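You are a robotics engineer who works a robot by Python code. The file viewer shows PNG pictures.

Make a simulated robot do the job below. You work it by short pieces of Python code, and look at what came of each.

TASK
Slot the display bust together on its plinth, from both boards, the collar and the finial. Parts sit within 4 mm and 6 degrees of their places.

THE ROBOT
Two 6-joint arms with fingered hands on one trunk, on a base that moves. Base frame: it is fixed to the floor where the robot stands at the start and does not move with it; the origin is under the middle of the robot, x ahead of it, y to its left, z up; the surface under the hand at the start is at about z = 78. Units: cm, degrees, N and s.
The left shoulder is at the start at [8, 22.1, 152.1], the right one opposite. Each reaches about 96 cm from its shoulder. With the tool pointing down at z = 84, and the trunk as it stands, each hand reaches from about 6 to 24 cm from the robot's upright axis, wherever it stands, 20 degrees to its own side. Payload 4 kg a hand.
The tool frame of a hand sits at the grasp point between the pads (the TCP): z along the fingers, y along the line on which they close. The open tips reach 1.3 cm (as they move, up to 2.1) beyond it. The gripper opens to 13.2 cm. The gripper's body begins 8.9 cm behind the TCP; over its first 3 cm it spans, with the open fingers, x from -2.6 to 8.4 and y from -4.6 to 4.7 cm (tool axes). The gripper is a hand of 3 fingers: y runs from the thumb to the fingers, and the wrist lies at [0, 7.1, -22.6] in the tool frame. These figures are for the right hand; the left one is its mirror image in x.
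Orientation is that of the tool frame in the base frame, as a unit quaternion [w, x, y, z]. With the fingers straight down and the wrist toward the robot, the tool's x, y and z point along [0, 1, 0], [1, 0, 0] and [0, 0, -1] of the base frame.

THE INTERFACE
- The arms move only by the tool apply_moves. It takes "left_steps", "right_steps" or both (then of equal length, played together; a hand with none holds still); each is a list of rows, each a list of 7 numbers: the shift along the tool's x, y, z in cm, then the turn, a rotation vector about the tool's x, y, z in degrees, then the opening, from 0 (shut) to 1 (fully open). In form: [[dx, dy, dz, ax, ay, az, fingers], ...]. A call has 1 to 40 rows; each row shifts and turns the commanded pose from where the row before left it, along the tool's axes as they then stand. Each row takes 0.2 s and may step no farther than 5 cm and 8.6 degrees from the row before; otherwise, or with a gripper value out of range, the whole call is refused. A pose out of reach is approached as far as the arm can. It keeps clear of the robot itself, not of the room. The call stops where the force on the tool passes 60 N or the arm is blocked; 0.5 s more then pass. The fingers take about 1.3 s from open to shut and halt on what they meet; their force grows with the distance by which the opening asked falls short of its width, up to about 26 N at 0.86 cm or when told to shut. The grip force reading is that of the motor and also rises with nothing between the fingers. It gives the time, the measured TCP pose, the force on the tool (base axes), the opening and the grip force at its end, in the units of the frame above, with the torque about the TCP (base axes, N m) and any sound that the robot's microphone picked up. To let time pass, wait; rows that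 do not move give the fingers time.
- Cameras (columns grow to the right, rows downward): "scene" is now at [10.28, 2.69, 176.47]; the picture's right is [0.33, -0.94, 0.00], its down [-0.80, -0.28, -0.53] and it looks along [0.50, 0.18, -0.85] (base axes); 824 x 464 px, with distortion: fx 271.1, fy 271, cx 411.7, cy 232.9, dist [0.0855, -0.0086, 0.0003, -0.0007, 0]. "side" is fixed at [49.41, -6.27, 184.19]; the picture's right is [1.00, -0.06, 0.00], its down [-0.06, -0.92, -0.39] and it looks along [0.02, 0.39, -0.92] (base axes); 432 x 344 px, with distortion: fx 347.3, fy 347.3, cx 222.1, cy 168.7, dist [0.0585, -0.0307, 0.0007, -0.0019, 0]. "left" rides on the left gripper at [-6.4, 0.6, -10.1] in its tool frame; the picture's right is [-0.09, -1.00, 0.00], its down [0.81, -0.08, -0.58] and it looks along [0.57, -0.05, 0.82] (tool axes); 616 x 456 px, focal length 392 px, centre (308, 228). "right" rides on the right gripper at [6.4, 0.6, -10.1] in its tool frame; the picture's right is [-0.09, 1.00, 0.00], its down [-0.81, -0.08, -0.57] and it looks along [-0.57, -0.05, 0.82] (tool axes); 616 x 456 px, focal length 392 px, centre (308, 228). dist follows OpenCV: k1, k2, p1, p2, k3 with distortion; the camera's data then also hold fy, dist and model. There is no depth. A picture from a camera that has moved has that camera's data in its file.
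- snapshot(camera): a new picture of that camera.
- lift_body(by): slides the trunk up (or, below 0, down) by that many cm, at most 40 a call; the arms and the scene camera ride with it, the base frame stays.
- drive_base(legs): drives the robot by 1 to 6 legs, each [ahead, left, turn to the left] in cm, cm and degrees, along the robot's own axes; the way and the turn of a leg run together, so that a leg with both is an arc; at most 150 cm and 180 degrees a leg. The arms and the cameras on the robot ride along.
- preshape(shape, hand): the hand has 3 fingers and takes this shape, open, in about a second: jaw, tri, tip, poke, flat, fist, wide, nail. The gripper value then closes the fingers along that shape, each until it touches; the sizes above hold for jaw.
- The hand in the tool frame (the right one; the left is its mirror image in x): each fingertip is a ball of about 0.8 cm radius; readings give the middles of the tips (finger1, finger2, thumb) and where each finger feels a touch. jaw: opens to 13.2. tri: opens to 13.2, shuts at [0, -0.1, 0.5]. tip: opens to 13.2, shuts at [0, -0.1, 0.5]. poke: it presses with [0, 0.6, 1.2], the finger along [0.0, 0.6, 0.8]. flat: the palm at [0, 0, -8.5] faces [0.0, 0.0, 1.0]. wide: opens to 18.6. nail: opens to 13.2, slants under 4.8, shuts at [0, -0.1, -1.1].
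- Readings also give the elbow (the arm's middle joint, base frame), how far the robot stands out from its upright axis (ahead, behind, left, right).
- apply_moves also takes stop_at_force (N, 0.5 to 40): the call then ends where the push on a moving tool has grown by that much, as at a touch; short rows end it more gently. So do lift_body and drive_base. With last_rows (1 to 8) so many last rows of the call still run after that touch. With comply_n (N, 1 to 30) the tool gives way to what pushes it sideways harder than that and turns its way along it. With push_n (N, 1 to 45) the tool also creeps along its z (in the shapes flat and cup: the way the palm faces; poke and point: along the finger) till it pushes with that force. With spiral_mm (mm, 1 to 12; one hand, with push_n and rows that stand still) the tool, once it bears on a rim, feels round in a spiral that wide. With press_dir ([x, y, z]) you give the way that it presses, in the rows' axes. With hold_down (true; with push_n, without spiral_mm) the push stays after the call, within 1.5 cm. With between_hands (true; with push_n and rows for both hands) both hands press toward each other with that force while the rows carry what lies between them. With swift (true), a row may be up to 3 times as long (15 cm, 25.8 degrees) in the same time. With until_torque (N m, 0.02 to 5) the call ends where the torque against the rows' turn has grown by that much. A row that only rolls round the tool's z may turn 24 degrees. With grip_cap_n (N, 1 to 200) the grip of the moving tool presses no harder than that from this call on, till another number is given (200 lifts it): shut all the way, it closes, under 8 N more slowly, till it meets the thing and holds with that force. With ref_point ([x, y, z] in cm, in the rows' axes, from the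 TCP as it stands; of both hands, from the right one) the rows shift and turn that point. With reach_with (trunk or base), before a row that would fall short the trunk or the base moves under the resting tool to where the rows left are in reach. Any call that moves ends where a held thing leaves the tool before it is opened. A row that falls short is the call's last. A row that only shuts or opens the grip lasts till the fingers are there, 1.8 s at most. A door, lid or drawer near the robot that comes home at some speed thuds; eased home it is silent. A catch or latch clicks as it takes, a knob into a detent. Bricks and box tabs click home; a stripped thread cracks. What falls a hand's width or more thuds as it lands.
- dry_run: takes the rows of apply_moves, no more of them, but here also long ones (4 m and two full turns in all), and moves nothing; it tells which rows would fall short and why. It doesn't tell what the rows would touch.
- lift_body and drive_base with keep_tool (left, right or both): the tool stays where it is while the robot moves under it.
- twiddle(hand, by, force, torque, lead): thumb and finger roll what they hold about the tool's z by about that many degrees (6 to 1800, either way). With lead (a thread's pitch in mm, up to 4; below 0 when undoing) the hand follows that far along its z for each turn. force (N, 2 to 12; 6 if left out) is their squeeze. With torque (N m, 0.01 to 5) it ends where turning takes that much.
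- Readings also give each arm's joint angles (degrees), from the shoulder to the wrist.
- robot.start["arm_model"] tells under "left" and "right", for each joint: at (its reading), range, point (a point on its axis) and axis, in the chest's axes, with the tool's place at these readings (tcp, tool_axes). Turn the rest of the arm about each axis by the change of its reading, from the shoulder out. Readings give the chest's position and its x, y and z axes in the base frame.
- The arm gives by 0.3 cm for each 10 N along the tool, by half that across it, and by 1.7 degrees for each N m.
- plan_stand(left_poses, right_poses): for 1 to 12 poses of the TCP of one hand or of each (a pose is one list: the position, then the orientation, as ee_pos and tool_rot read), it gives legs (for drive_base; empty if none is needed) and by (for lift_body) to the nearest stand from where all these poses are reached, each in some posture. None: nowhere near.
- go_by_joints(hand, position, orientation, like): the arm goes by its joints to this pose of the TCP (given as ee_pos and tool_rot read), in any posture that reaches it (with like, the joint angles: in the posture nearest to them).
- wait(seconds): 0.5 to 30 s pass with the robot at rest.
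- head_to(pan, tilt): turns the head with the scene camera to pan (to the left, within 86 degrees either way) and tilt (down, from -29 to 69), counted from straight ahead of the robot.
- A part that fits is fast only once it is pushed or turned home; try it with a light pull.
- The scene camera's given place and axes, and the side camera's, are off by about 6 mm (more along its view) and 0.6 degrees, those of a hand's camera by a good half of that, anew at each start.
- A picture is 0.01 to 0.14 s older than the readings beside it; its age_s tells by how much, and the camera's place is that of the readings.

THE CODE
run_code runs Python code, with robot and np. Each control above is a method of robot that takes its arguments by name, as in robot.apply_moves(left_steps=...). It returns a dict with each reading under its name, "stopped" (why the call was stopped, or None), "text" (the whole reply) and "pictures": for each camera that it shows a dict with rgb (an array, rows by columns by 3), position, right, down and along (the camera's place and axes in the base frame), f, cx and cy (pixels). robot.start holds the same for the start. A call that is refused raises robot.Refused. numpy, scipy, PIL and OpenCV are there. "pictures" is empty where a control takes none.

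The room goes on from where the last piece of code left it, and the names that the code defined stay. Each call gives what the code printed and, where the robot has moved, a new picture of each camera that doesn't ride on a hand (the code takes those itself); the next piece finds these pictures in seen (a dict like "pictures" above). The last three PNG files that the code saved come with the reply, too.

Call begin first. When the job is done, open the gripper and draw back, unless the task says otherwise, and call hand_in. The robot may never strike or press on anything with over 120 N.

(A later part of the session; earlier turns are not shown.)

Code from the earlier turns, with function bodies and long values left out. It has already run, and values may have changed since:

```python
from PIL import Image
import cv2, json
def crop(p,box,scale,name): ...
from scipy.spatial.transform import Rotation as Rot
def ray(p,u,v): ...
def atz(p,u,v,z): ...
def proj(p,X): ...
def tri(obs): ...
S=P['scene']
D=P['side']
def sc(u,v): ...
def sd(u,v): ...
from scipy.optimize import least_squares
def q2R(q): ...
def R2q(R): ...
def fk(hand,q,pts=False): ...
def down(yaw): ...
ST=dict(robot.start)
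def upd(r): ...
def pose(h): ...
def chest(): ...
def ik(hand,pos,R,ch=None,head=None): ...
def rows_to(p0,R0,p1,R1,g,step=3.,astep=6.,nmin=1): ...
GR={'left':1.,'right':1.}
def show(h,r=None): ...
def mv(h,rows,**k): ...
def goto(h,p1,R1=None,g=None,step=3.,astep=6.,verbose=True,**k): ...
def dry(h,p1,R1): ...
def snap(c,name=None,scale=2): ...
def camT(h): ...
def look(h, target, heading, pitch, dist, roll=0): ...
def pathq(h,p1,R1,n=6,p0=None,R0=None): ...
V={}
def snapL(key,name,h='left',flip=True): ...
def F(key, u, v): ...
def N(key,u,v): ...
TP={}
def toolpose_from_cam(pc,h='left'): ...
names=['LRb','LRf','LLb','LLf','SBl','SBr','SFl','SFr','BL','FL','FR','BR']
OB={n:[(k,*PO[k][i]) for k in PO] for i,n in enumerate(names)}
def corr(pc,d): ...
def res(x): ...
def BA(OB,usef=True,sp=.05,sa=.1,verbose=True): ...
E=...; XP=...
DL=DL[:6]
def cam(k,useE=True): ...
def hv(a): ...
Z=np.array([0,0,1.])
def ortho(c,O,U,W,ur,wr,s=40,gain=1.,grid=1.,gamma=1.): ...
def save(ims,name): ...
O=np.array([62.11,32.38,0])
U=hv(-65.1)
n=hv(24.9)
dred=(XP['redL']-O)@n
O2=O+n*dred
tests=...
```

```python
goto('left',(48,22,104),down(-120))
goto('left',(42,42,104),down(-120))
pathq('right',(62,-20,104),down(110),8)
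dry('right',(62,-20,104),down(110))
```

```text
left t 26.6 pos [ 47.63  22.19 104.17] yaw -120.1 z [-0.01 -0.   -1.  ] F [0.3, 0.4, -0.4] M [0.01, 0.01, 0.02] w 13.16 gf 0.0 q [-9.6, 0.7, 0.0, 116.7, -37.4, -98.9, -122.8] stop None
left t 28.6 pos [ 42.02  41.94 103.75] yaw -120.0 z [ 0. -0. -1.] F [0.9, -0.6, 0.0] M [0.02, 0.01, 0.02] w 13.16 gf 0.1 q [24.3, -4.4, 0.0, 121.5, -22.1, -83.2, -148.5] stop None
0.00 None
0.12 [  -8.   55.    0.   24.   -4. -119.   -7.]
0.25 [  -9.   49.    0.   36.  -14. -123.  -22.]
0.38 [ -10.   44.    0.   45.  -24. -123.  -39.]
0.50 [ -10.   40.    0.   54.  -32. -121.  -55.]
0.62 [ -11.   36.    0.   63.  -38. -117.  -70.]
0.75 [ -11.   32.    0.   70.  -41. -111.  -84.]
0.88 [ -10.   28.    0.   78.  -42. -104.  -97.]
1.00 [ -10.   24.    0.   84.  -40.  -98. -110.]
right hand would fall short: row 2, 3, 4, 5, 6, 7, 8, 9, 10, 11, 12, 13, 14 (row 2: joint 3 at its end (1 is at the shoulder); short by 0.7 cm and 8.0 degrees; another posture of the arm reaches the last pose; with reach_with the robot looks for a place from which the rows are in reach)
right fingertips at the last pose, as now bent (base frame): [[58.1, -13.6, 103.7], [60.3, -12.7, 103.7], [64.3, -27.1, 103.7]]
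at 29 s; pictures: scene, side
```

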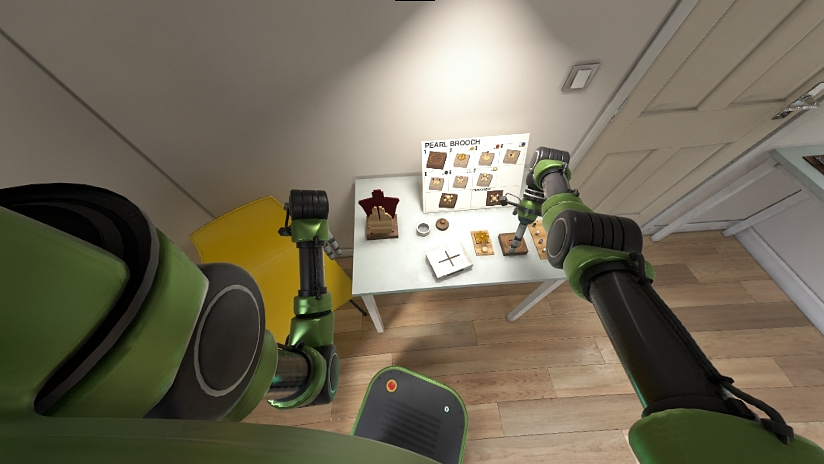

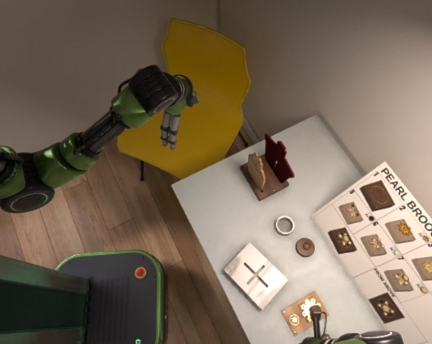

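```python
def fkw(h,q):
    ch,hd=chest(); Rz=Rot.from_euler('z',hd,degrees=True).as_matrix(); p,R=fk(h,q); return Rz@p+ch,Rz@R
def jrows(h,p1,R1,n=None,pr=True,g=None):
    q0=np.array(ST[h+'_joint angles']); q1=ik(h,p1,R1); assert q1 is not None
    if n is None: n=int(np.ceil(np.abs(q1-q0).max()/5))
    p0,R0=pose(h); pa,Ra=fkw(h,q0); dp=p0-pa; rows=[]; pp,RR=p0,R0
    for i in range(1,n+1):
        s=i/n; p,R=fkw(h,q0+(q1-q0)*s); p=p+dp*(1-s)
        if i==n: p,R=np.array(p1,float),R1
        rows+=rows_to(pp,RR,p,R,GR[h] if g is None else g,4,8); pp,RR=p,R
        if pr and (i%4==0 or i==n): print(p,R[:,2])
    return rows
rows=jrows('right',(60,-20,104),down(115)); print(len(rows))
t=robot.dry_run(right_steps=rows)['text']; print(t)
if 'every row' in t:
    mv('right',rows); show('right')
```

```text
[ 68.93 -13.13  99.28] [ 0.13  0.12 -0.98]
[ 69.68 -12.51  99.11] [ 0.18  0.22 -0.96]
[ 68.97 -12.59  99.46] [ 0.18  0.28 -0.95]
[ 67.06 -13.64 100.2 ] [ 0.13  0.27 -0.95]
[ 64.29 -15.8  101.42] [ 0.06  0.19 -0.98]
[ 60.92 -19.05 103.36] [ 0.01  0.05 -1.  ]
[ 60. -20. 104.] [ 0.  0. -1.]
25
every row is in reach
right fingertips at the last pose, as now bent (base frame): [[55.5, -13.9, 103.7], [57.7, -12.9, 103.7], [62.9, -26.9, 103.8]]
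right t 34.8 pos [ 59.84 -20.08 104.22] yaw 115.1 z [-0.  0. -1.] F [-0.3, 1.0, 0.5] M [0.01, 0.04, -0.01] w 13.17 gf 0.1 q [-9.6, 19.4, 0.0, 92.1, -38.4, -96.8, -115.3] stop None
at 35 s; pictures: scene, side
```

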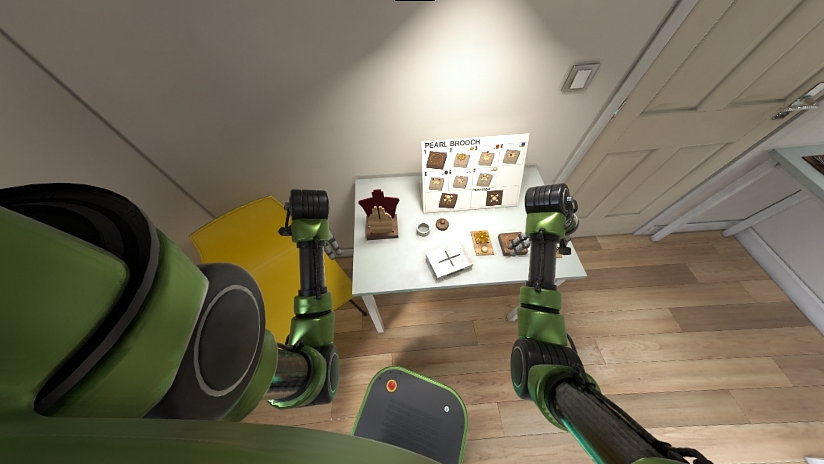

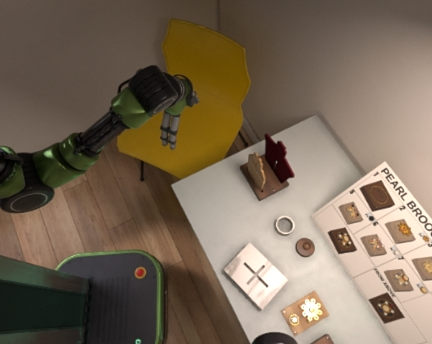

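```python
r=upd(robot.drive_base(legs=[[7.3,0.7,20]])); print(r['text'])
r=upd(robot.lift_body(by=-5)); print(r['text'])
r=upd(robot.head_to(pan=0,tilt=55))
```

```text
time_s: 36.8
left_ee_pos: [32.67, 55.7, 103.77]
left_tool_rot: [0.0, 0.996, -0.091, -0.001]
left_ft_force: [-0.3, -0.9, -0.5]
left_moment: [-0.01, 0.0, 0.0]
left_width: 13.16
left_finger_force: 0.1
left_shape: jaw
left_fingertips: [[-1.22, 7.46, 0.49], [1.21, 7.43, 0.53], [-0.02, -7.47, 0.42]]
left_joint angles: [24.2, -4.3, 0.0, 121.3, -22.3, -83.2, -148.4]
left_elbow: [8.07, 26.23, 114.42]
right_ee_pos: [70.35, 3.21, 104.22]
right_tool_rot: [0.0, -0.381, 0.924, 0.002]
right_ft_force: [-0.9, -0.7, -0.3]
right_moment: [0.02, 0.02, 0.01]
right_width: 13.17
right_finger_force: 0.1
right_shape: jaw
right_fingertips: [[1.17, 7.38, 0.49], [-1.21, 7.37, 0.54], [-0.04, -7.51, 0.37]]
right_joint angles: [-9.6, 19.5, 0.0, 92.1, -38.4, -96.9, -115.3]
right_elbow: [36.22, -8.47, 117.79]
trunk travel left (down, up): [-77.3, 6.7]
robot x, y, heading: [7.19, 1.9, 19.6]
stands out: [64.4, 29.0, 49.9, 30.2]
chest position: [7.44, 2.22, 152.0]
chest axes: [[0.9413, 0.3376, -0.0028], [-0.3376, 0.9413, -0.0009], [0.0023, 0.0018, 1.0]]
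head pan, tilt: [19.5, 58.0]
time_s: 38.0
left_ee_pos: [32.58, 55.67, 98.87]
left_tool_rot: [0.0, 0.996, -0.091, 0.0]
left_ft_force: [0.1, 0.4, -0.2]
left_moment: [0.01, 0.0, 0.01]
left_width: 13.16
left_finger_force: 0.1
left_shape: jaw
left_fingertips: [[-1.22, 7.46, 0.49], [1.21, 7.43, 0.53], [-0.02, -7.47, 0.42]]
left_joint angles: [24.3, -4.4, 0.0, 121.0, -22.2, -82.8, -148.3]
left_elbow: [8.0, 26.11, 109.49]
right_ee_pos: [70.27, 3.14, 99.37]
right_tool_rot: [0.0, -0.381, 0.924, 0.002]
right_ft_force: [0.4, -0.3, 0.4]
right_moment: [-0.04, 0.04, -0.01]
right_width: 13.17
right_finger_force: 0.1
right_shape: jaw
right_fingertips: [[1.17, 7.38, 0.49], [-1.21, 7.37, 0.54], [-0.04, -7.51, 0.37]]
right_joint angles: [-9.6, 19.3, 0.0, 92.0, -38.4, -96.7, -115.1]
right_elbow: [36.1, -8.4, 113.33]
trunk travel left (down, up): [-72.3, 11.7]
robot x, y, heading: [7.2, 1.9, 19.6]
stands out: [64.3, 29.0, 49.9, 30.3]
chest position: [7.44, 2.14, 147.16]
chest axes: [[0.9413, 0.3375, -0.0021], [-0.3375, 0.9413, -0.0005], [0.0018, 0.0011, 1.0]]
head pan, tilt: [19.5, 58.0]
at 39 s; pictures: scene, side
```

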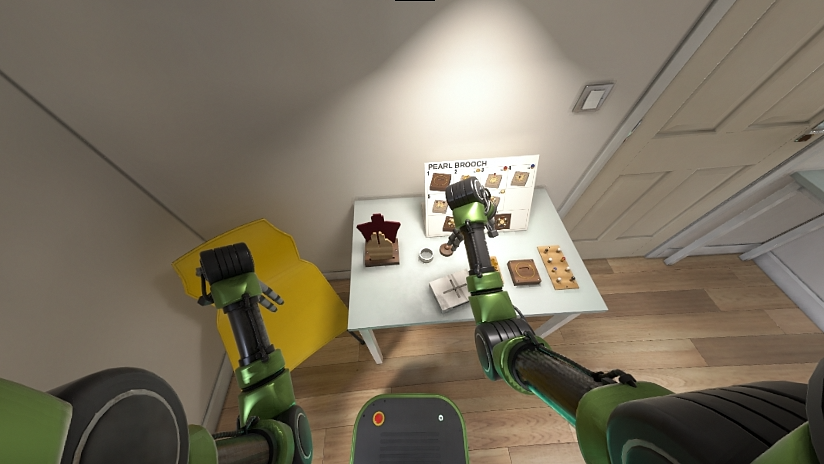

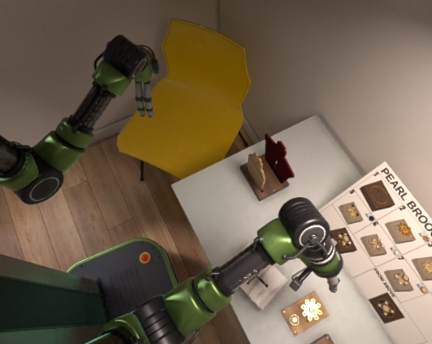

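```python
PC=np.array([59.86,3.51,81.11]); PA=-48.67
def settle(t=.5): return upd(robot.wait(seconds=t))
for k,a,nm in [('q1',(41,55,28),'a.png'),('q2',(75,75,28),'b.png'),('q3',(112,48,28),'c.png')]:
    p,R=look('right',PC,*a,180); q=ik('right',p,R); print(p,q)
    if q is not None and abs(q[5])<114 and abs(q[6])<170:
        goto('right',p,R); settle(); snapL(k,nm,'right')
```

```text
[52.56 -2.74 94.09] [ -16.4    -9.36    0.    117.48  -39.65  -97.61 -109.46]
right t 41.3 pos [52.54 -2.93 93.9 ] yaw 135.9 z [ 0.  0. -1.] F [0.3, -0.2, -0.3] M [-0.02, 0.02, 0.0] w 13.17 gf 0.1 q [-16.0, -9.9, 0.0, 117.8, -39.6, -97.1, -109.1] stop None
[58.6  -0.91 96.6 ] [ -17.72    3.68    0.    105.91  -39.33  -92.12 -147.99]
right t 43.7 pos [58.74 -0.71 96.7 ] yaw 169.4 z [-0.1  -0.34 -0.94] F [-0.1, 0.3, -0.9] M [-0.02, 0.0, 0.0] w 13.17 gf 0.2 q [-17.5, 3.8, 0.0, 106.3, -39.5, -92.7, -148.2] stop None
[63.96 -6.83 92.82] [ 13.94  -1.59   0.   107.07  20.17 -69.69 160.11]
right t 45.7 pos [61.51 -4.46 94.72] yaw -169.3 z [-0.03 -0.08 -1.  ] F [0.5, 0.0, -0.5] M [0.0, -0.03, -0.01] w 13.17 gf 0.0 q [-0.7, -3.4, 0.0, 113.0, -9.6, -72.8, -172.3] stop None
at 46 s; pictures: scene, side, a.png, b.png, c.png
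```

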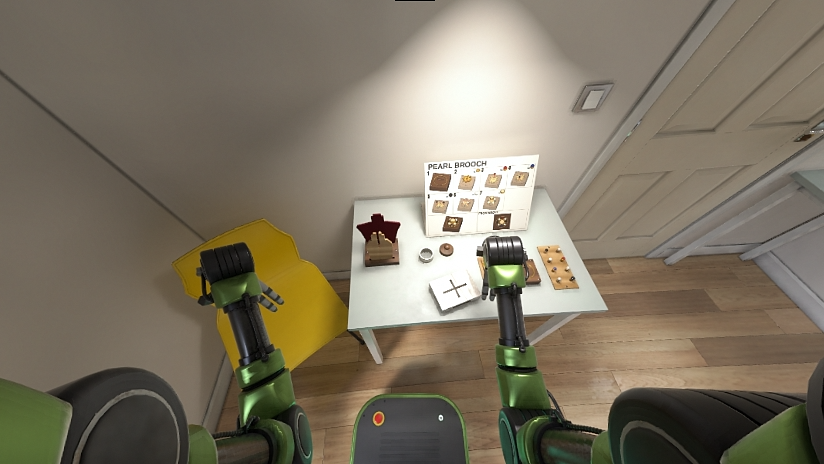

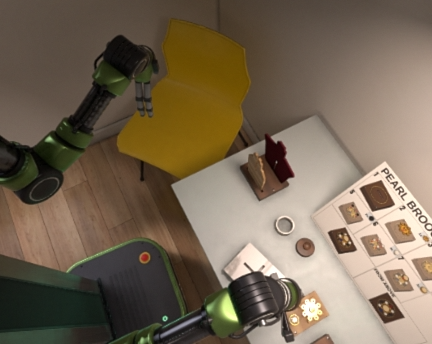

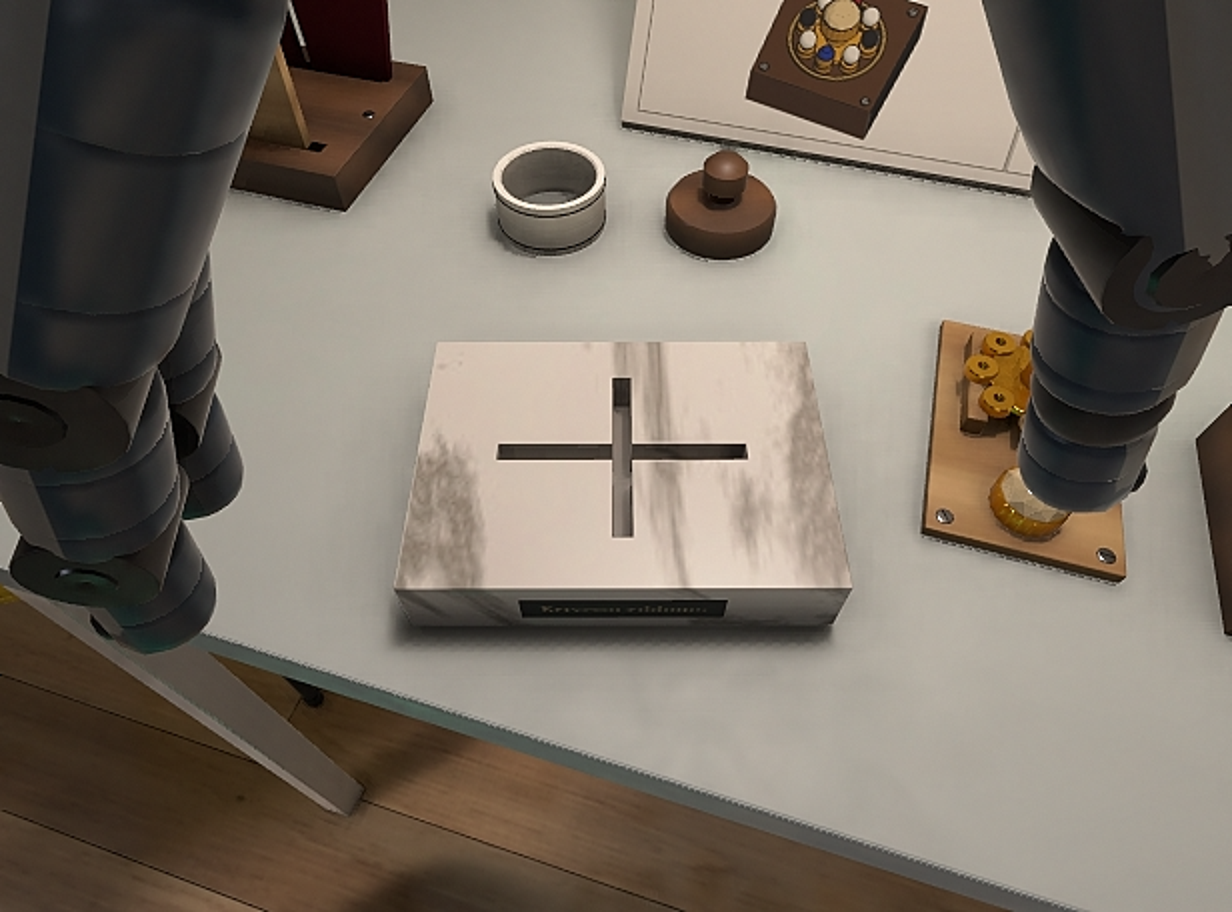

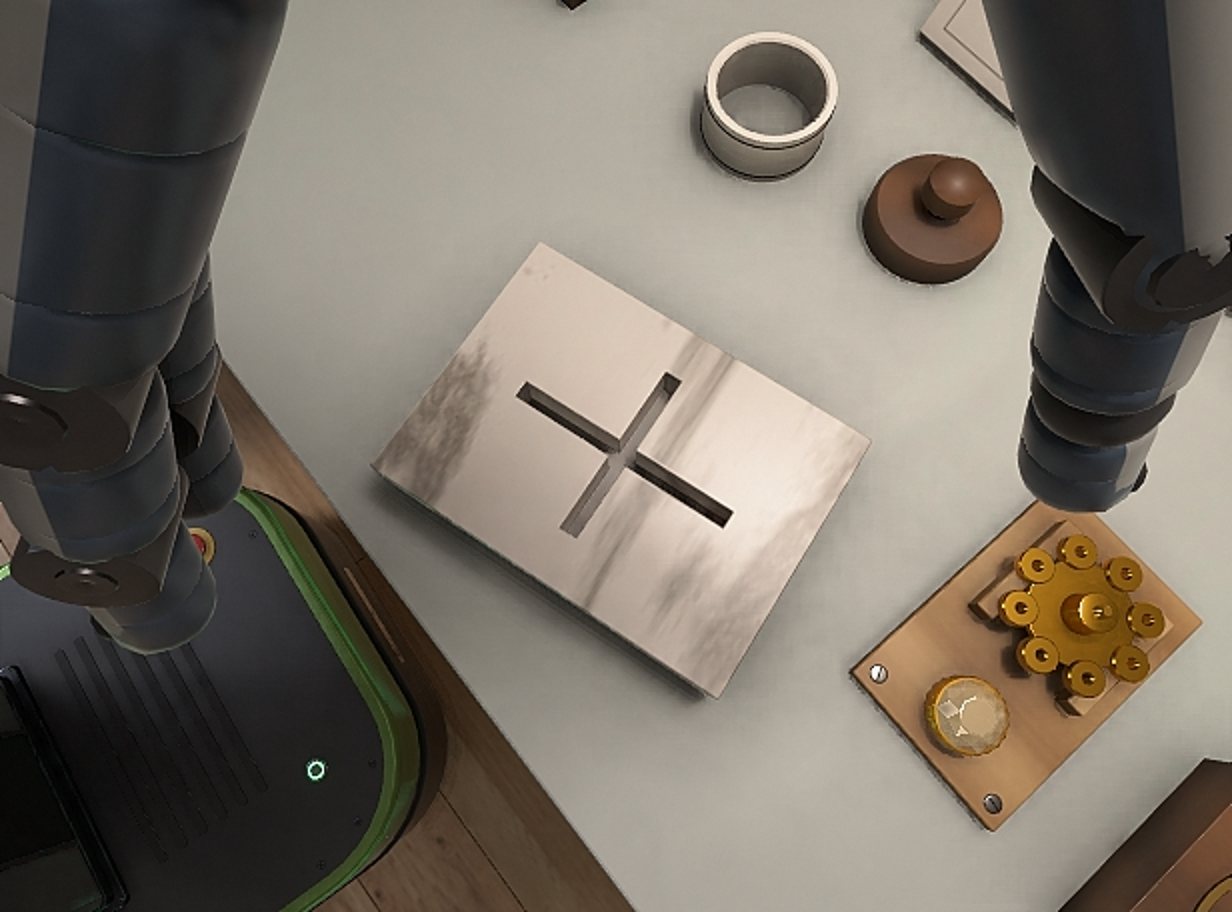

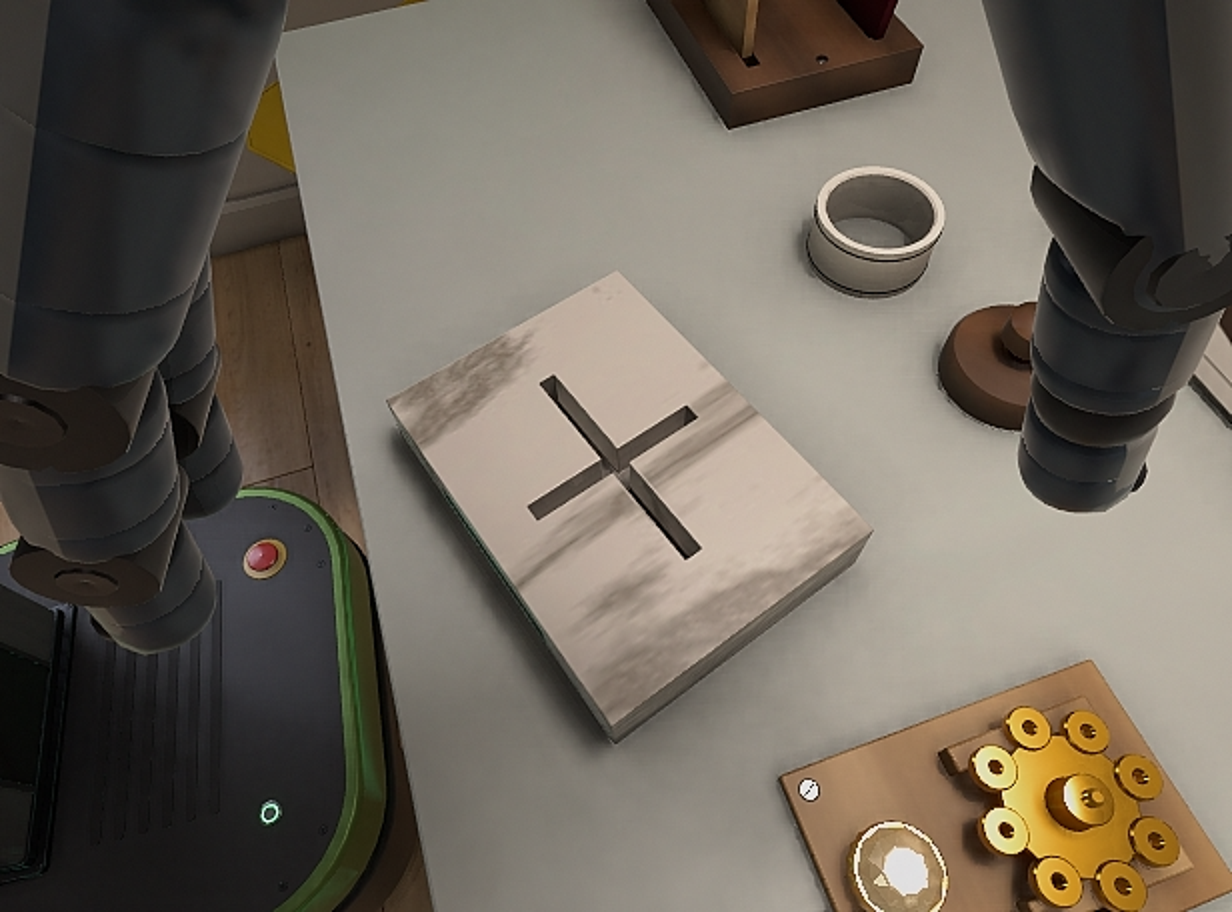

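```python
goto('right',(60,0,106),down(175))
W0=np.array([62.3,32.45,0])
p=W0+hv(-65.1)*11+Z*104
pathq('right',p,down(204.9),4)
goto('right',p,down(204.9)); settle(); snapL('e1','a.png','right')
p=W0+hv(-65.1)*3+Z*105
goto('right',p,down(204.9)); settle(); snapL('e2','b.png','right');
```

```text
right t 47.7 pos [ 60.02   0.12 106.14] yaw 174.8 z [-0.  0. -1.] F [0.0, -0.1, 0.0] M [0.08, 0.0, 0.02] w 13.17 gf 0.0 q [-8.9, 3.5, 0.0, 125.7, -20.8, -94.1, -154.4] stop None
0.00 [  -9.    4.    0.  125.  -21.  -94. -154.]
0.25 [ -14.    9.    0.  118.  -20.  -91. -155.]
0.50 [ -18.   14.    0.  109.  -17.  -87. -157.]
0.75 [ -21.   20.    0.  100.  -15.  -83. -160.]
1.00 [ -24.   26.    0.   89.  -12.  -77. -163.]
right t 50.0 pos [ 66.94  22.48 103.41] yaw -154.8 z [-0. -0. -1.] F [0.4, -1.4, -0.6] M [0.01, -0.02, -0.04] w 13.17 gf 0.1 q [-23.3, 25.6, 0.0, 89.6, -11.9, -76.9, -163.6] stop None
right t 51.8 pos [ 63.76  29.98 105.29] yaw -154.7 z [ 0.01  0.   -1.  ] F [0.1, -0.7, -0.3] M [0.01, 0.05, 0.01] w 13.17 gf 0.0 q [-31.1, 30.9, 0.0, 84.0, -16.6, -77.8, -156.3] stop None
at 52 s; pictures: scene, side, a.png, b.png
```

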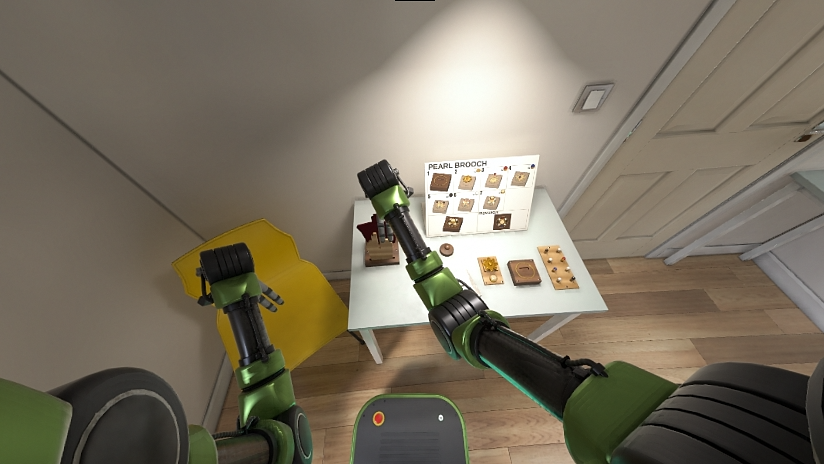

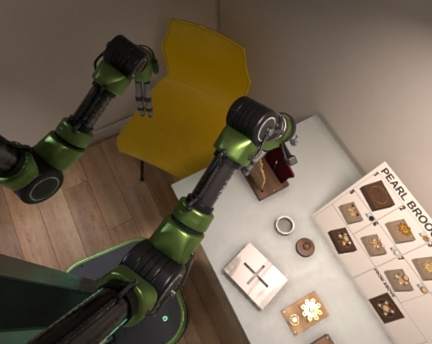

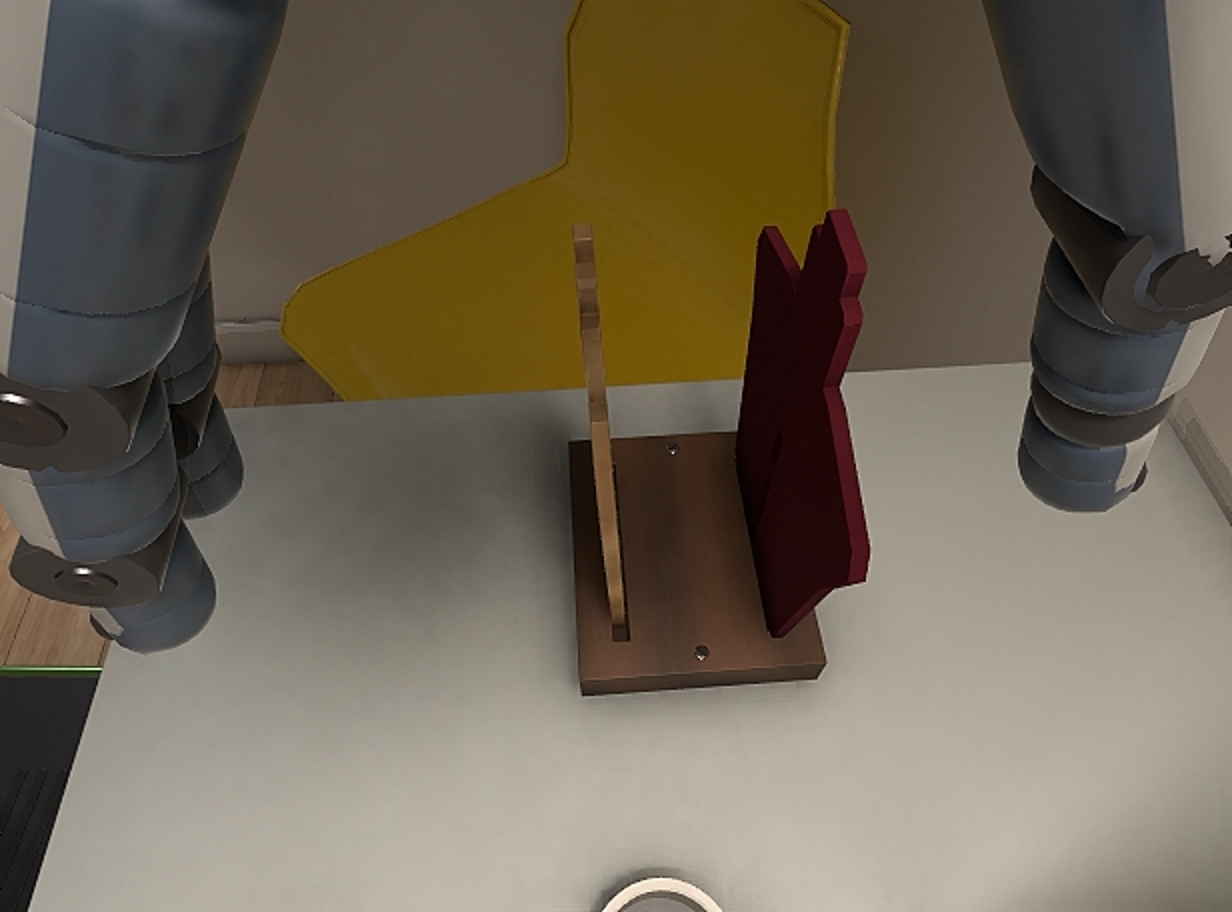

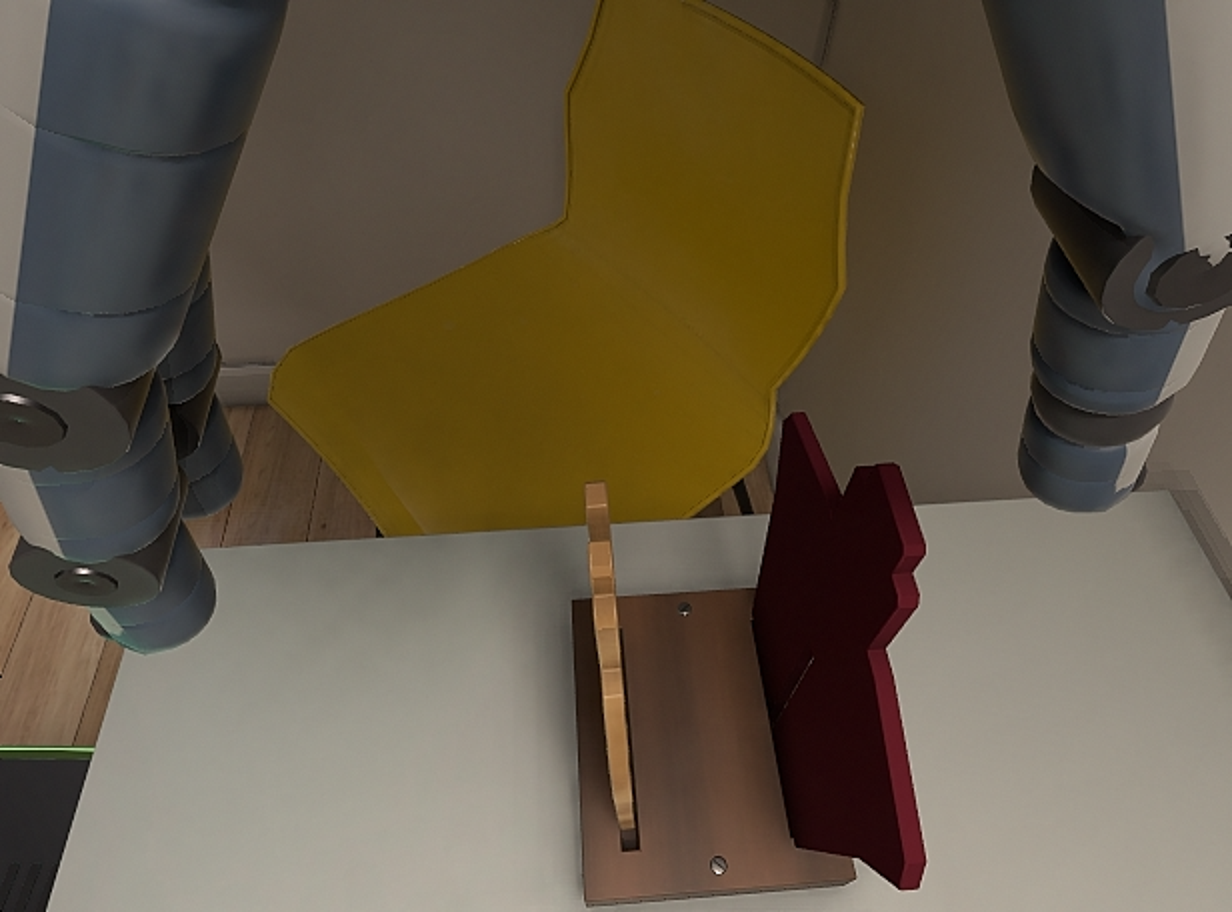

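```python
PO2={'q1':[(746,444),(748,459),(499,444),(497,460),(612,378),(630,378),(612,537),(633,537),(437,342),(395,589),(851,588),(805,342)],
'q2':[(734,511),(724,528),(526,381),(515,397),(666,371),(682,381),(559,528),(576,538),(541,241),(370,465),(718,698),(871,441)],
'q3':[(702,548),(685,559),(554,375),(539,382),(689,405),(698,417),(527,508),(537,521),(617,270),(387,401),(613,730),(873,531)]}
for i,n_ in enumerate(names):
    OB[n_]=[o for o in OB[n_] if o[0][0]!='q']+[(k,*PO2[k][i]) for k in PO2]
OB['sc1']+=[('q1',944,516),('q2',878,673),('q3',808,790)]
OB['sc2']+=[('q1',1106,555),('q2',992,803)]
OB['scR']+=[('q1',369,115),('q3',822,60),('e1',701,653),('e2',718,866)]
OB['scL']+=[('e1',672,449),('e2',684,609)]
OB['rFR']+=[('q1',334,176),('q3',730,95),('e1',580,682),('e2',585,902)]
OB['rFRb']+=[('q1',346,211),('q3',729,129),('e1',582,696)]
OB['rFL']+=[('e1',569,441),('e2',572,600)]
OB['rBR']=[('q1',426,66),('q3',923,46),('e1',827,664),('p2',262,218)]
HAND={k:('right' if k[0] in 'qe' else 'left') for k in V}
STAND={k:(1 if k[0] in 'qe' else 0) for k in V}
def BA2(OB,sp=.05,sa=.1,sb=.3):
    keys=list(OB); vs=sorted({o[0] for k in keys for o in OB[k]})
    X0=np.array([tri([F(*o) for o in OB[k]])[0] for k in keys]); nv=len(vs)
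    byv={v:[(i,F(*o)[1:]) for i,k in enumerate(keys) for o in OB[k] if o[0]==v] for v in vs}
    def res(x):
        d={'left':x[:6],'right':x[6:12]}; b=x[12:15]; e=x[15:15+6*nv].reshape(-1,6); X=x[15+6*nv:].reshape(-1,3); r=[]
        Xo=(X-[60,15,0])@Rot.from_euler('z',b[2],degrees=True).as_matrix().T+[60+b[0],15+b[1],0]
        for j,v in enumerate(vs):
            c=corr(V[v],d[HAND[v]]+e[j]); ii=[a for a,_ in byv[v]]
            r.append((proj(c,(X if STAND[v] else Xo)[ii])-np.array([b_ for a,b_ in byv[v]])).ravel())
        return np.r_[np.concatenate(r)/.35,x[:12]/np.array(([.3]*3+[.35]*3)*2),b/sb,(e/np.array([sp]*3+[sa]*3)).ravel()]
    s=least_squares(res,np.r_[np.zeros(15+6*nv),X0.ravel()],loss='soft_l1',x_scale='jac')
    n=2*sum(len(b) for b in byv.values())
    print('dL',s.x[:6],'dR',s.x[6:12],'base',s.x[12:15],'rms',np.sqrt(np.mean(res(s.x)[:n]**2))*.35,'\nsd',np.sqrt(np.diag(np.linalg.inv(s.jac.T@s.jac)))[:15])
    E=dict(zip(vs,s.x[15:15+6*nv].reshape(-1,6)))
    for v in vs: print(v,E[v])
    return {'left':s.x[:6],'right':s.x[6:12]},E,dict(zip(keys,s.x[15+6*nv:].reshape(-1,3)))
for sb in (.3,.001):
    DD,E,XP=BA2(OB,sb=sb)
    print('centre',np.mean([XP[k] for k in names[:8]],0))
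    a=(XP['FR']+XP['BR']-XP['FL']-XP['BL'])/2; b=(XP['BL']+XP['BR']-XP['FL']-XP['FR'])/2
    print('long',np.linalg.norm(a),np.degrees(np.arctan2(a[1],a[0])),'short',np.linalg.norm(b),np.degrees(np.arctan2(b[1],b[0])))
    for k in ['rFL','rFR','rBR','rFRb','scL','scR','wslot','redL']: print(k,XP[k])
```

```text
dL [-0.41 -0.06 -0.05 -0.24 -0.09 -0.09] dR [ 0.35  0.07 -0.38  0.11  0.08 -0.1 ] base [-0.04 -0.3   0.02] rms 0.3909662731219841 
sd [0.06 0.09 0.1  0.12 0.13 0.11 0.09 0.12 0.12 0.13 0.15 0.14 0.09 0.1
 0.18]
e1 [-0.02  0.    0.01 -0.01 -0.05 -0.02]
e2 [ 0.01 -0.02  0.01  0.07  0.05 -0.02]
p1 [ 0.05  0.    0.01  0.06  0.04 -0.06]
p2 [-0.01  0.   -0.01 -0.04  0.02 -0.08]
p3 [-0.02  0.01 -0.02 -0.01 -0.01  0.02]
p4 [ 0.03 -0.05  0.    0.01  0.04  0.02]
p5 [-0.05  0.01  0.04  0.05 -0.06  0.19]
q1 [-0.03 -0.    0.03  0.05 -0.01  0.04]
q2 [ 0.03  0.01 -0.03 -0.01 -0.01  0.01]
q3 [ 0.02  0.01 -0.02 -0.12  0.03 -0.02]
r1 [ 0.03  0.01 -0.03 -0.06  0.05 -0.04]
r2 [-0.   -0.02  0.01  0.04 -0.04 -0.02]
r3 [-0.03  0.03 -0.01 -0.09 -0.04  0.04]
centre [59.9   3.82 81.09]
long 14.880639519983804 -48.784933849300295 short 10.859989767531387 41.32640771407148
rFL [58.38 37.98 80.35]
rFR [63.65 26.25 80.22]
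rBR [73.6  30.72 80.24]
rFRb [63.67 26.27 78.2 ]
scL [63.65 39.46 80.26]
scR [68.25 29.27 80.29]
wslot [62.15 32.67 88.7 ]
redL [65.91 43.11 91.92]
dL [-0.36 -0.12  0.01 -0.24 -0.13 -0.04] dR [ 0.37 -0.17 -0.42  0.11  0.09 -0.03] base [ 0. -0.  0.] rms 0.39044475817338403 
sd [0.06 0.09 0.09 0.11 0.12 0.1  0.09 0.08 0.11 0.13 0.14 0.12 0.   0.
 0.  ]
e1 [ 0.    0.    0.   -0.01  0.   -0.01]
e2 [ 0.02 -0.02  0.    0.07  0.1  -0.01]
p1 [ 0.06  0.01  0.01  0.07  0.05 -0.05]
p2 [ 0.    0.01 -0.   -0.04  0.01 -0.07]
p3 [-0.03 -0.01 -0.03  0.01 -0.01  0.02]
p4 [ 0.01 -0.07 -0.01  0.01  0.01  0.01]
p5 [-0.05  0.02  0.05  0.04 -0.05  0.21]
q1 [-0.19  0.02  0.02  0.03 -0.07  0.03]
q2 [-0.    0.    0.    0.01 -0.05  0.  ]
q3 [ 0.05 -0.   -0.04 -0.12  0.04 -0.01]
r1 [ 0.03  0.01 -0.02 -0.08  0.05 -0.04]
r2 [ 0.01 -0.02  0.01  0.04 -0.02 -0.01]
r3 [-0.03  0.03  0.   -0.11 -0.05  0.03]
centre [59.86  3.57 81.  ]
long 14.885211957548274 -48.83361808151594 short 10.864375289223268 41.26939471956461
rFL [58.37 37.75 80.26]
rFR [63.64 26.01 80.12]
rBR [73.59 30.47 80.15]
rFRb [63.66 26.03 78.11]
scL [63.65 39.22 80.17]
scR [68.24 29.03 80.2 ]
wslot [62.13 32.43 88.62]
redL [65.89 42.86 91.85]
at 52 s; pictures: none, as the robot has not moved
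```

```python
DD,E,XP=BA2(OB,sb=.3)
PC=np.mean([XP[k] for k in names[:8]],0); PA=-48.73
def cam(k,useE=True): return corr(V[k],DD[HAND[k]]+(E[k] if useE and k in E else 0))
def G(k,u,v): return (cam(k),*F(k,u,v)[1:])
RA=np.degrees(np.arctan2(*(XP['rBR']-XP['rFR'])[[1,0]])); RB=np.degrees(np.arctan2(*(XP['rFR']-XP['rFL'])[[1,0]])); print(RA,RB)
RA=24.2; n=hv(RA); U=hv(RA-90); O=XP['wslot']*[1,1,0]
def loc(X): return np.array([(X-O)@U,(X-O)@n,X[2]])
for k,u,v,z in [('e2',585,483,98.45),('e2',605,483,98.45),('e2',592,567,98.45),('e2',613,567,98.45),('e2',601,670,94.1),('e2',621,670,94.1),('e1',591,422,94.1),('e1',608,422,94.1),('e1',573,226,98.45),('e1',592,226,98.45),('e2',619,828,80.3),('e2',635,828,80.3),('e2',622,851,80.25),('e2',640,850,80.25),('e1',612,623,80.3),('e1',625,623,80.3),
  ('e2',877,464,98.6),('e2',899,463,98.6),('e2',903,545,98.6),('e2',925,543,98.6),('e2',899,889,91.9),('e2',920,888,91.9)]:
    print(k,u,v,loc(atz(*G(k,u,v),z)))
def zoom(k,box,sc,name=None,gain=1.,gamma=1.):
    im=Image.fromarray(V[k]['rgb']).rotate(180).crop([b/2 for b in box]); im=im.resize((int(im.width*2*sc),int(im.height*2*sc)),Image.BICUBIC)
    a=np.clip(255*(np.array(im)/255.*gain)**gamma,0,255).astype(np.uint8)
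    if name: Image.fromarray(a).save(name)
    return a
zoom('e2',(540,460,700,880),2.5,'a.png',1.3,.8);
```

```text
dL [-0.41 -0.06 -0.05 -0.24 -0.09 -0.09] dR [ 0.35  0.07 -0.38  0.11  0.08 -0.1 ] base [-0.04 -0.3   0.02] rms 0.3909662731219841 
sd [0.06 0.09 0.1  0.12 0.13 0.11 0.09 0.12 0.12 0.13 0.15 0.14 0.09 0.1
 0.18]
e1 [-0.02  0.    0.01 -0.01 -0.05 -0.02]
e2 [ 0.01 -0.02  0.01  0.07  0.05 -0.02]
p1 [ 0.05  0.    0.01  0.06  0.04 -0.06]
p2 [-0.01  0.   -0.01 -0.04  0.02 -0.08]
p3 [-0.02  0.01 -0.02 -0.01 -0.01  0.02]
p4 [ 0.03 -0.05  0.    0.01  0.04  0.02]
p5 [-0.05  0.01  0.04  0.05 -0.06  0.19]
q1 [-0.03 -0.    0.03  0.05 -0.01  0.04]
q2 [ 0.03  0.01 -0.03 -0.01 -0.01  0.01]
q3 [ 0.02  0.01 -0.02 -0.12  0.03 -0.02]
r1 [ 0.03  0.01 -0.03 -0.06  0.05 -0.04]
r2 [-0.   -0.02  0.01  0.04 -0.04 -0.02]
r3 [-0.03  0.03 -0.01 -0.09 -0.04  0.04]
24.203404966362342 -65.7852282522901
e2 585 483 [-1.39 -0.39 98.45]
e2 605 483 [-1.36  0.13 98.45]
e2 592 567 [ 1.07 -0.34 98.45]
e2 613 567 [ 1.1   0.17 98.45]
e2 601 670 [ 2.11 -0.23 94.1 ]
e2 621 670 [ 2.15  0.34 94.1 ]
e1 591 422 [ 2.87 -0.19 94.1 ]
e1 608 422 [ 2.91  0.35 94.1 ]
e1 573 226 [-1.28 -0.39 98.45]
e1 592 226 [-1.24  0.18 98.45]
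e2 619 828 [ 3.92  0.28 80.3 ]
e2 635 828 [ 3.96  0.94 80.3 ]
e2 622 851 [ 4.78  0.34 80.25]
e2 640 850 [ 4.79  1.07 80.25]
e1 612 623 [ 3.9   0.32 80.3 ]
e1 625 623 [ 3.94  0.91 80.3 ]
e2 877 464 [-1.36  7.38 98.6 ]
e2 899 463 [-1.35  7.97 98.6 ]
e2 903 545 [ 1.08  7.38 98.6 ]
e2 925 543 [ 1.06  7.94 98.6 ]
e2 899 889 [ 7.89  7.4  91.9 ]
e2 920 888 [ 7.9   7.97 91.9 ]
at 52 s; pictures: a.png
```

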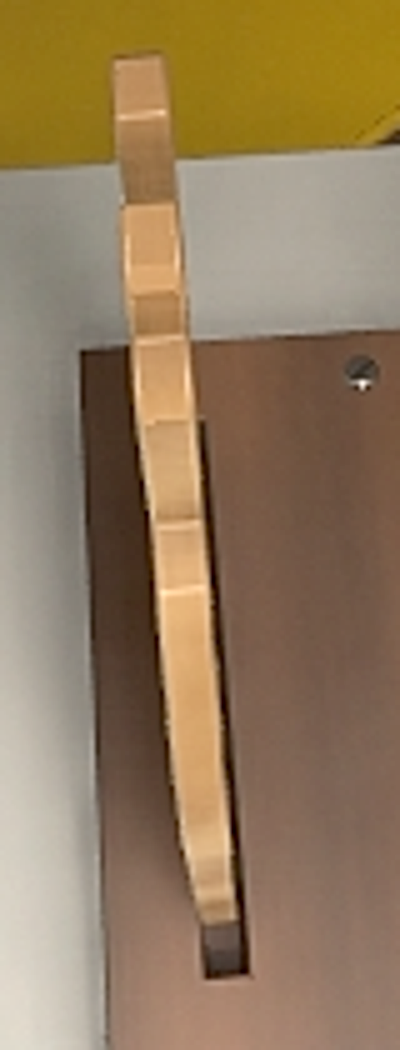

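```python
def Rax(ax,deg): return Rot.from_rotvec(np.array(ax)/np.linalg.norm(ax)*np.radians(deg)).as_matrix()
dwn=-Z*np.cos(np.radians(2.25))+n*np.sin(np.radians(2.25))
y=-(n*np.cos(np.radians(2.25))+Z*np.sin(np.radians(2.25)))
RG=np.stack([np.cross(y,dwn),y,dwn],1)
PG=O+U*(-0.07)+n*0.09+Z*93.6
goto('right',PG-dwn*9,RG,g=0.25); mv('right',[[0,0,0,0,0,0,.25]]*3); show('right'); print(ST['right_fingertips'])
p,R=look('left',(62.3,32.6,97),-45,15,30,180); q=ik('left',p,R); print(p,R[:,2],q, fkw('left',q)[0], p+R@[0,7.1,-22.6])
pathq('left',p,R,4)
```

```text
right t 53.3 pos [ 61.6   32.38 102.6 ] yaw -156.3 z [ 0.04  0.01 -1.  ] F [0.4, 0.2, 0.6] M [-0.04, 0.01, 0.0] w 7.6 gf 0.0 q [-35.0, 29.9, 0.0, 80.5, -21.2, -73.7, -149.9] stop None
right t 54.4 pos [ 61.6   32.4  102.61] yaw -156.3 z [ 0.04  0.01 -1.  ] F [0.2, 0.2, 0.6] M [-0.01, -0.01, 0.0] w 3.39 gf 0.0 q [-35.0, 29.9, 0.0, 80.6, -21.2, -73.7, -149.9] stop None
[[1.2, 2.41, 0.5], [-1.1, 2.44, 0.46], [0.1, -2.57, 0.41]]
[ 49.93  44.86 101.2 ] [ 0.45 -0.45 -0.77] [  23.18   -0.53    0.    110.69   34.37  -64.59 -169.67] [ 49.93  44.86 101.19] [ 34.34  50.4  118.14]
0.00 [  25.   -4.    0.  120.  -22.  -83. -148.]
0.25 [  24.   -4.    0.  122.   -9.  -79. -152.]
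0.50 [  24.   -4.    0.  120.    5.  -74. -156.]
0.75 [  24.   -3.    0.  117.   19.  -69. -162.]
1.00 [  23.   -1.    0.  111.   34.  -65. -170.]
at 54 s; pictures: scene, side
```

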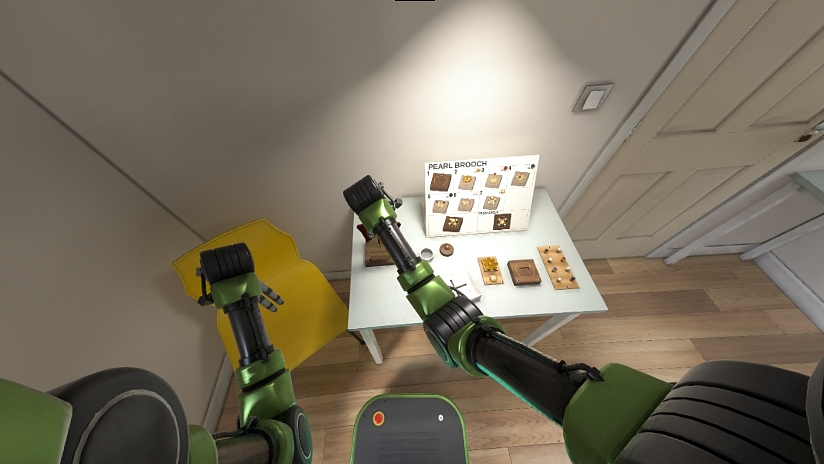

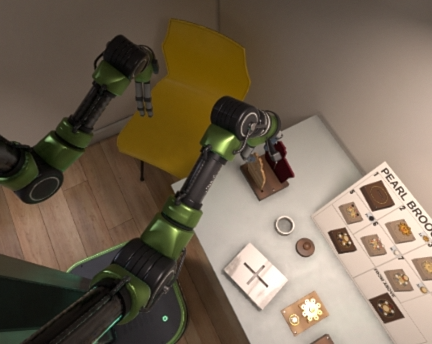

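```python
def sn(key,h,name=None):
    pc=snap(h); V[key]=pc; HAND[key]=h; TP[key]={hh:pose(hh) for hh in('left','right')}
    if name: Image.fromarray(pc['rgb']).resize((1232,912),Image.BICUBIC).rotate(180).save(name)
p,R=look('left',(62.3,32.6,96),-35,15,31,180); print(p,ik('left',p,R))
goto('left',p,R); settle(); sn('g0','left','a.png'); sn('g0r','right','b.png')
```

```text
[ 47.2   43.08 100.45] [  21.34   -9.32    0.    118.39   25.35  -58.09 -159.28]
left t 57.4 pos [ 47.11  42.76 100.43] yaw -129.2 z [ 0.52 -0.36 -0.77] F [-0.7, 0.5, 0.2] M [0.0, 0.03, 0.01] w 13.16 gf 0.1 q [20.6, -10.0, 0.0, 119.4, 24.7, -58.1, -158.7] stop None
at 58 s; pictures: scene, side, a.png, b.png
```

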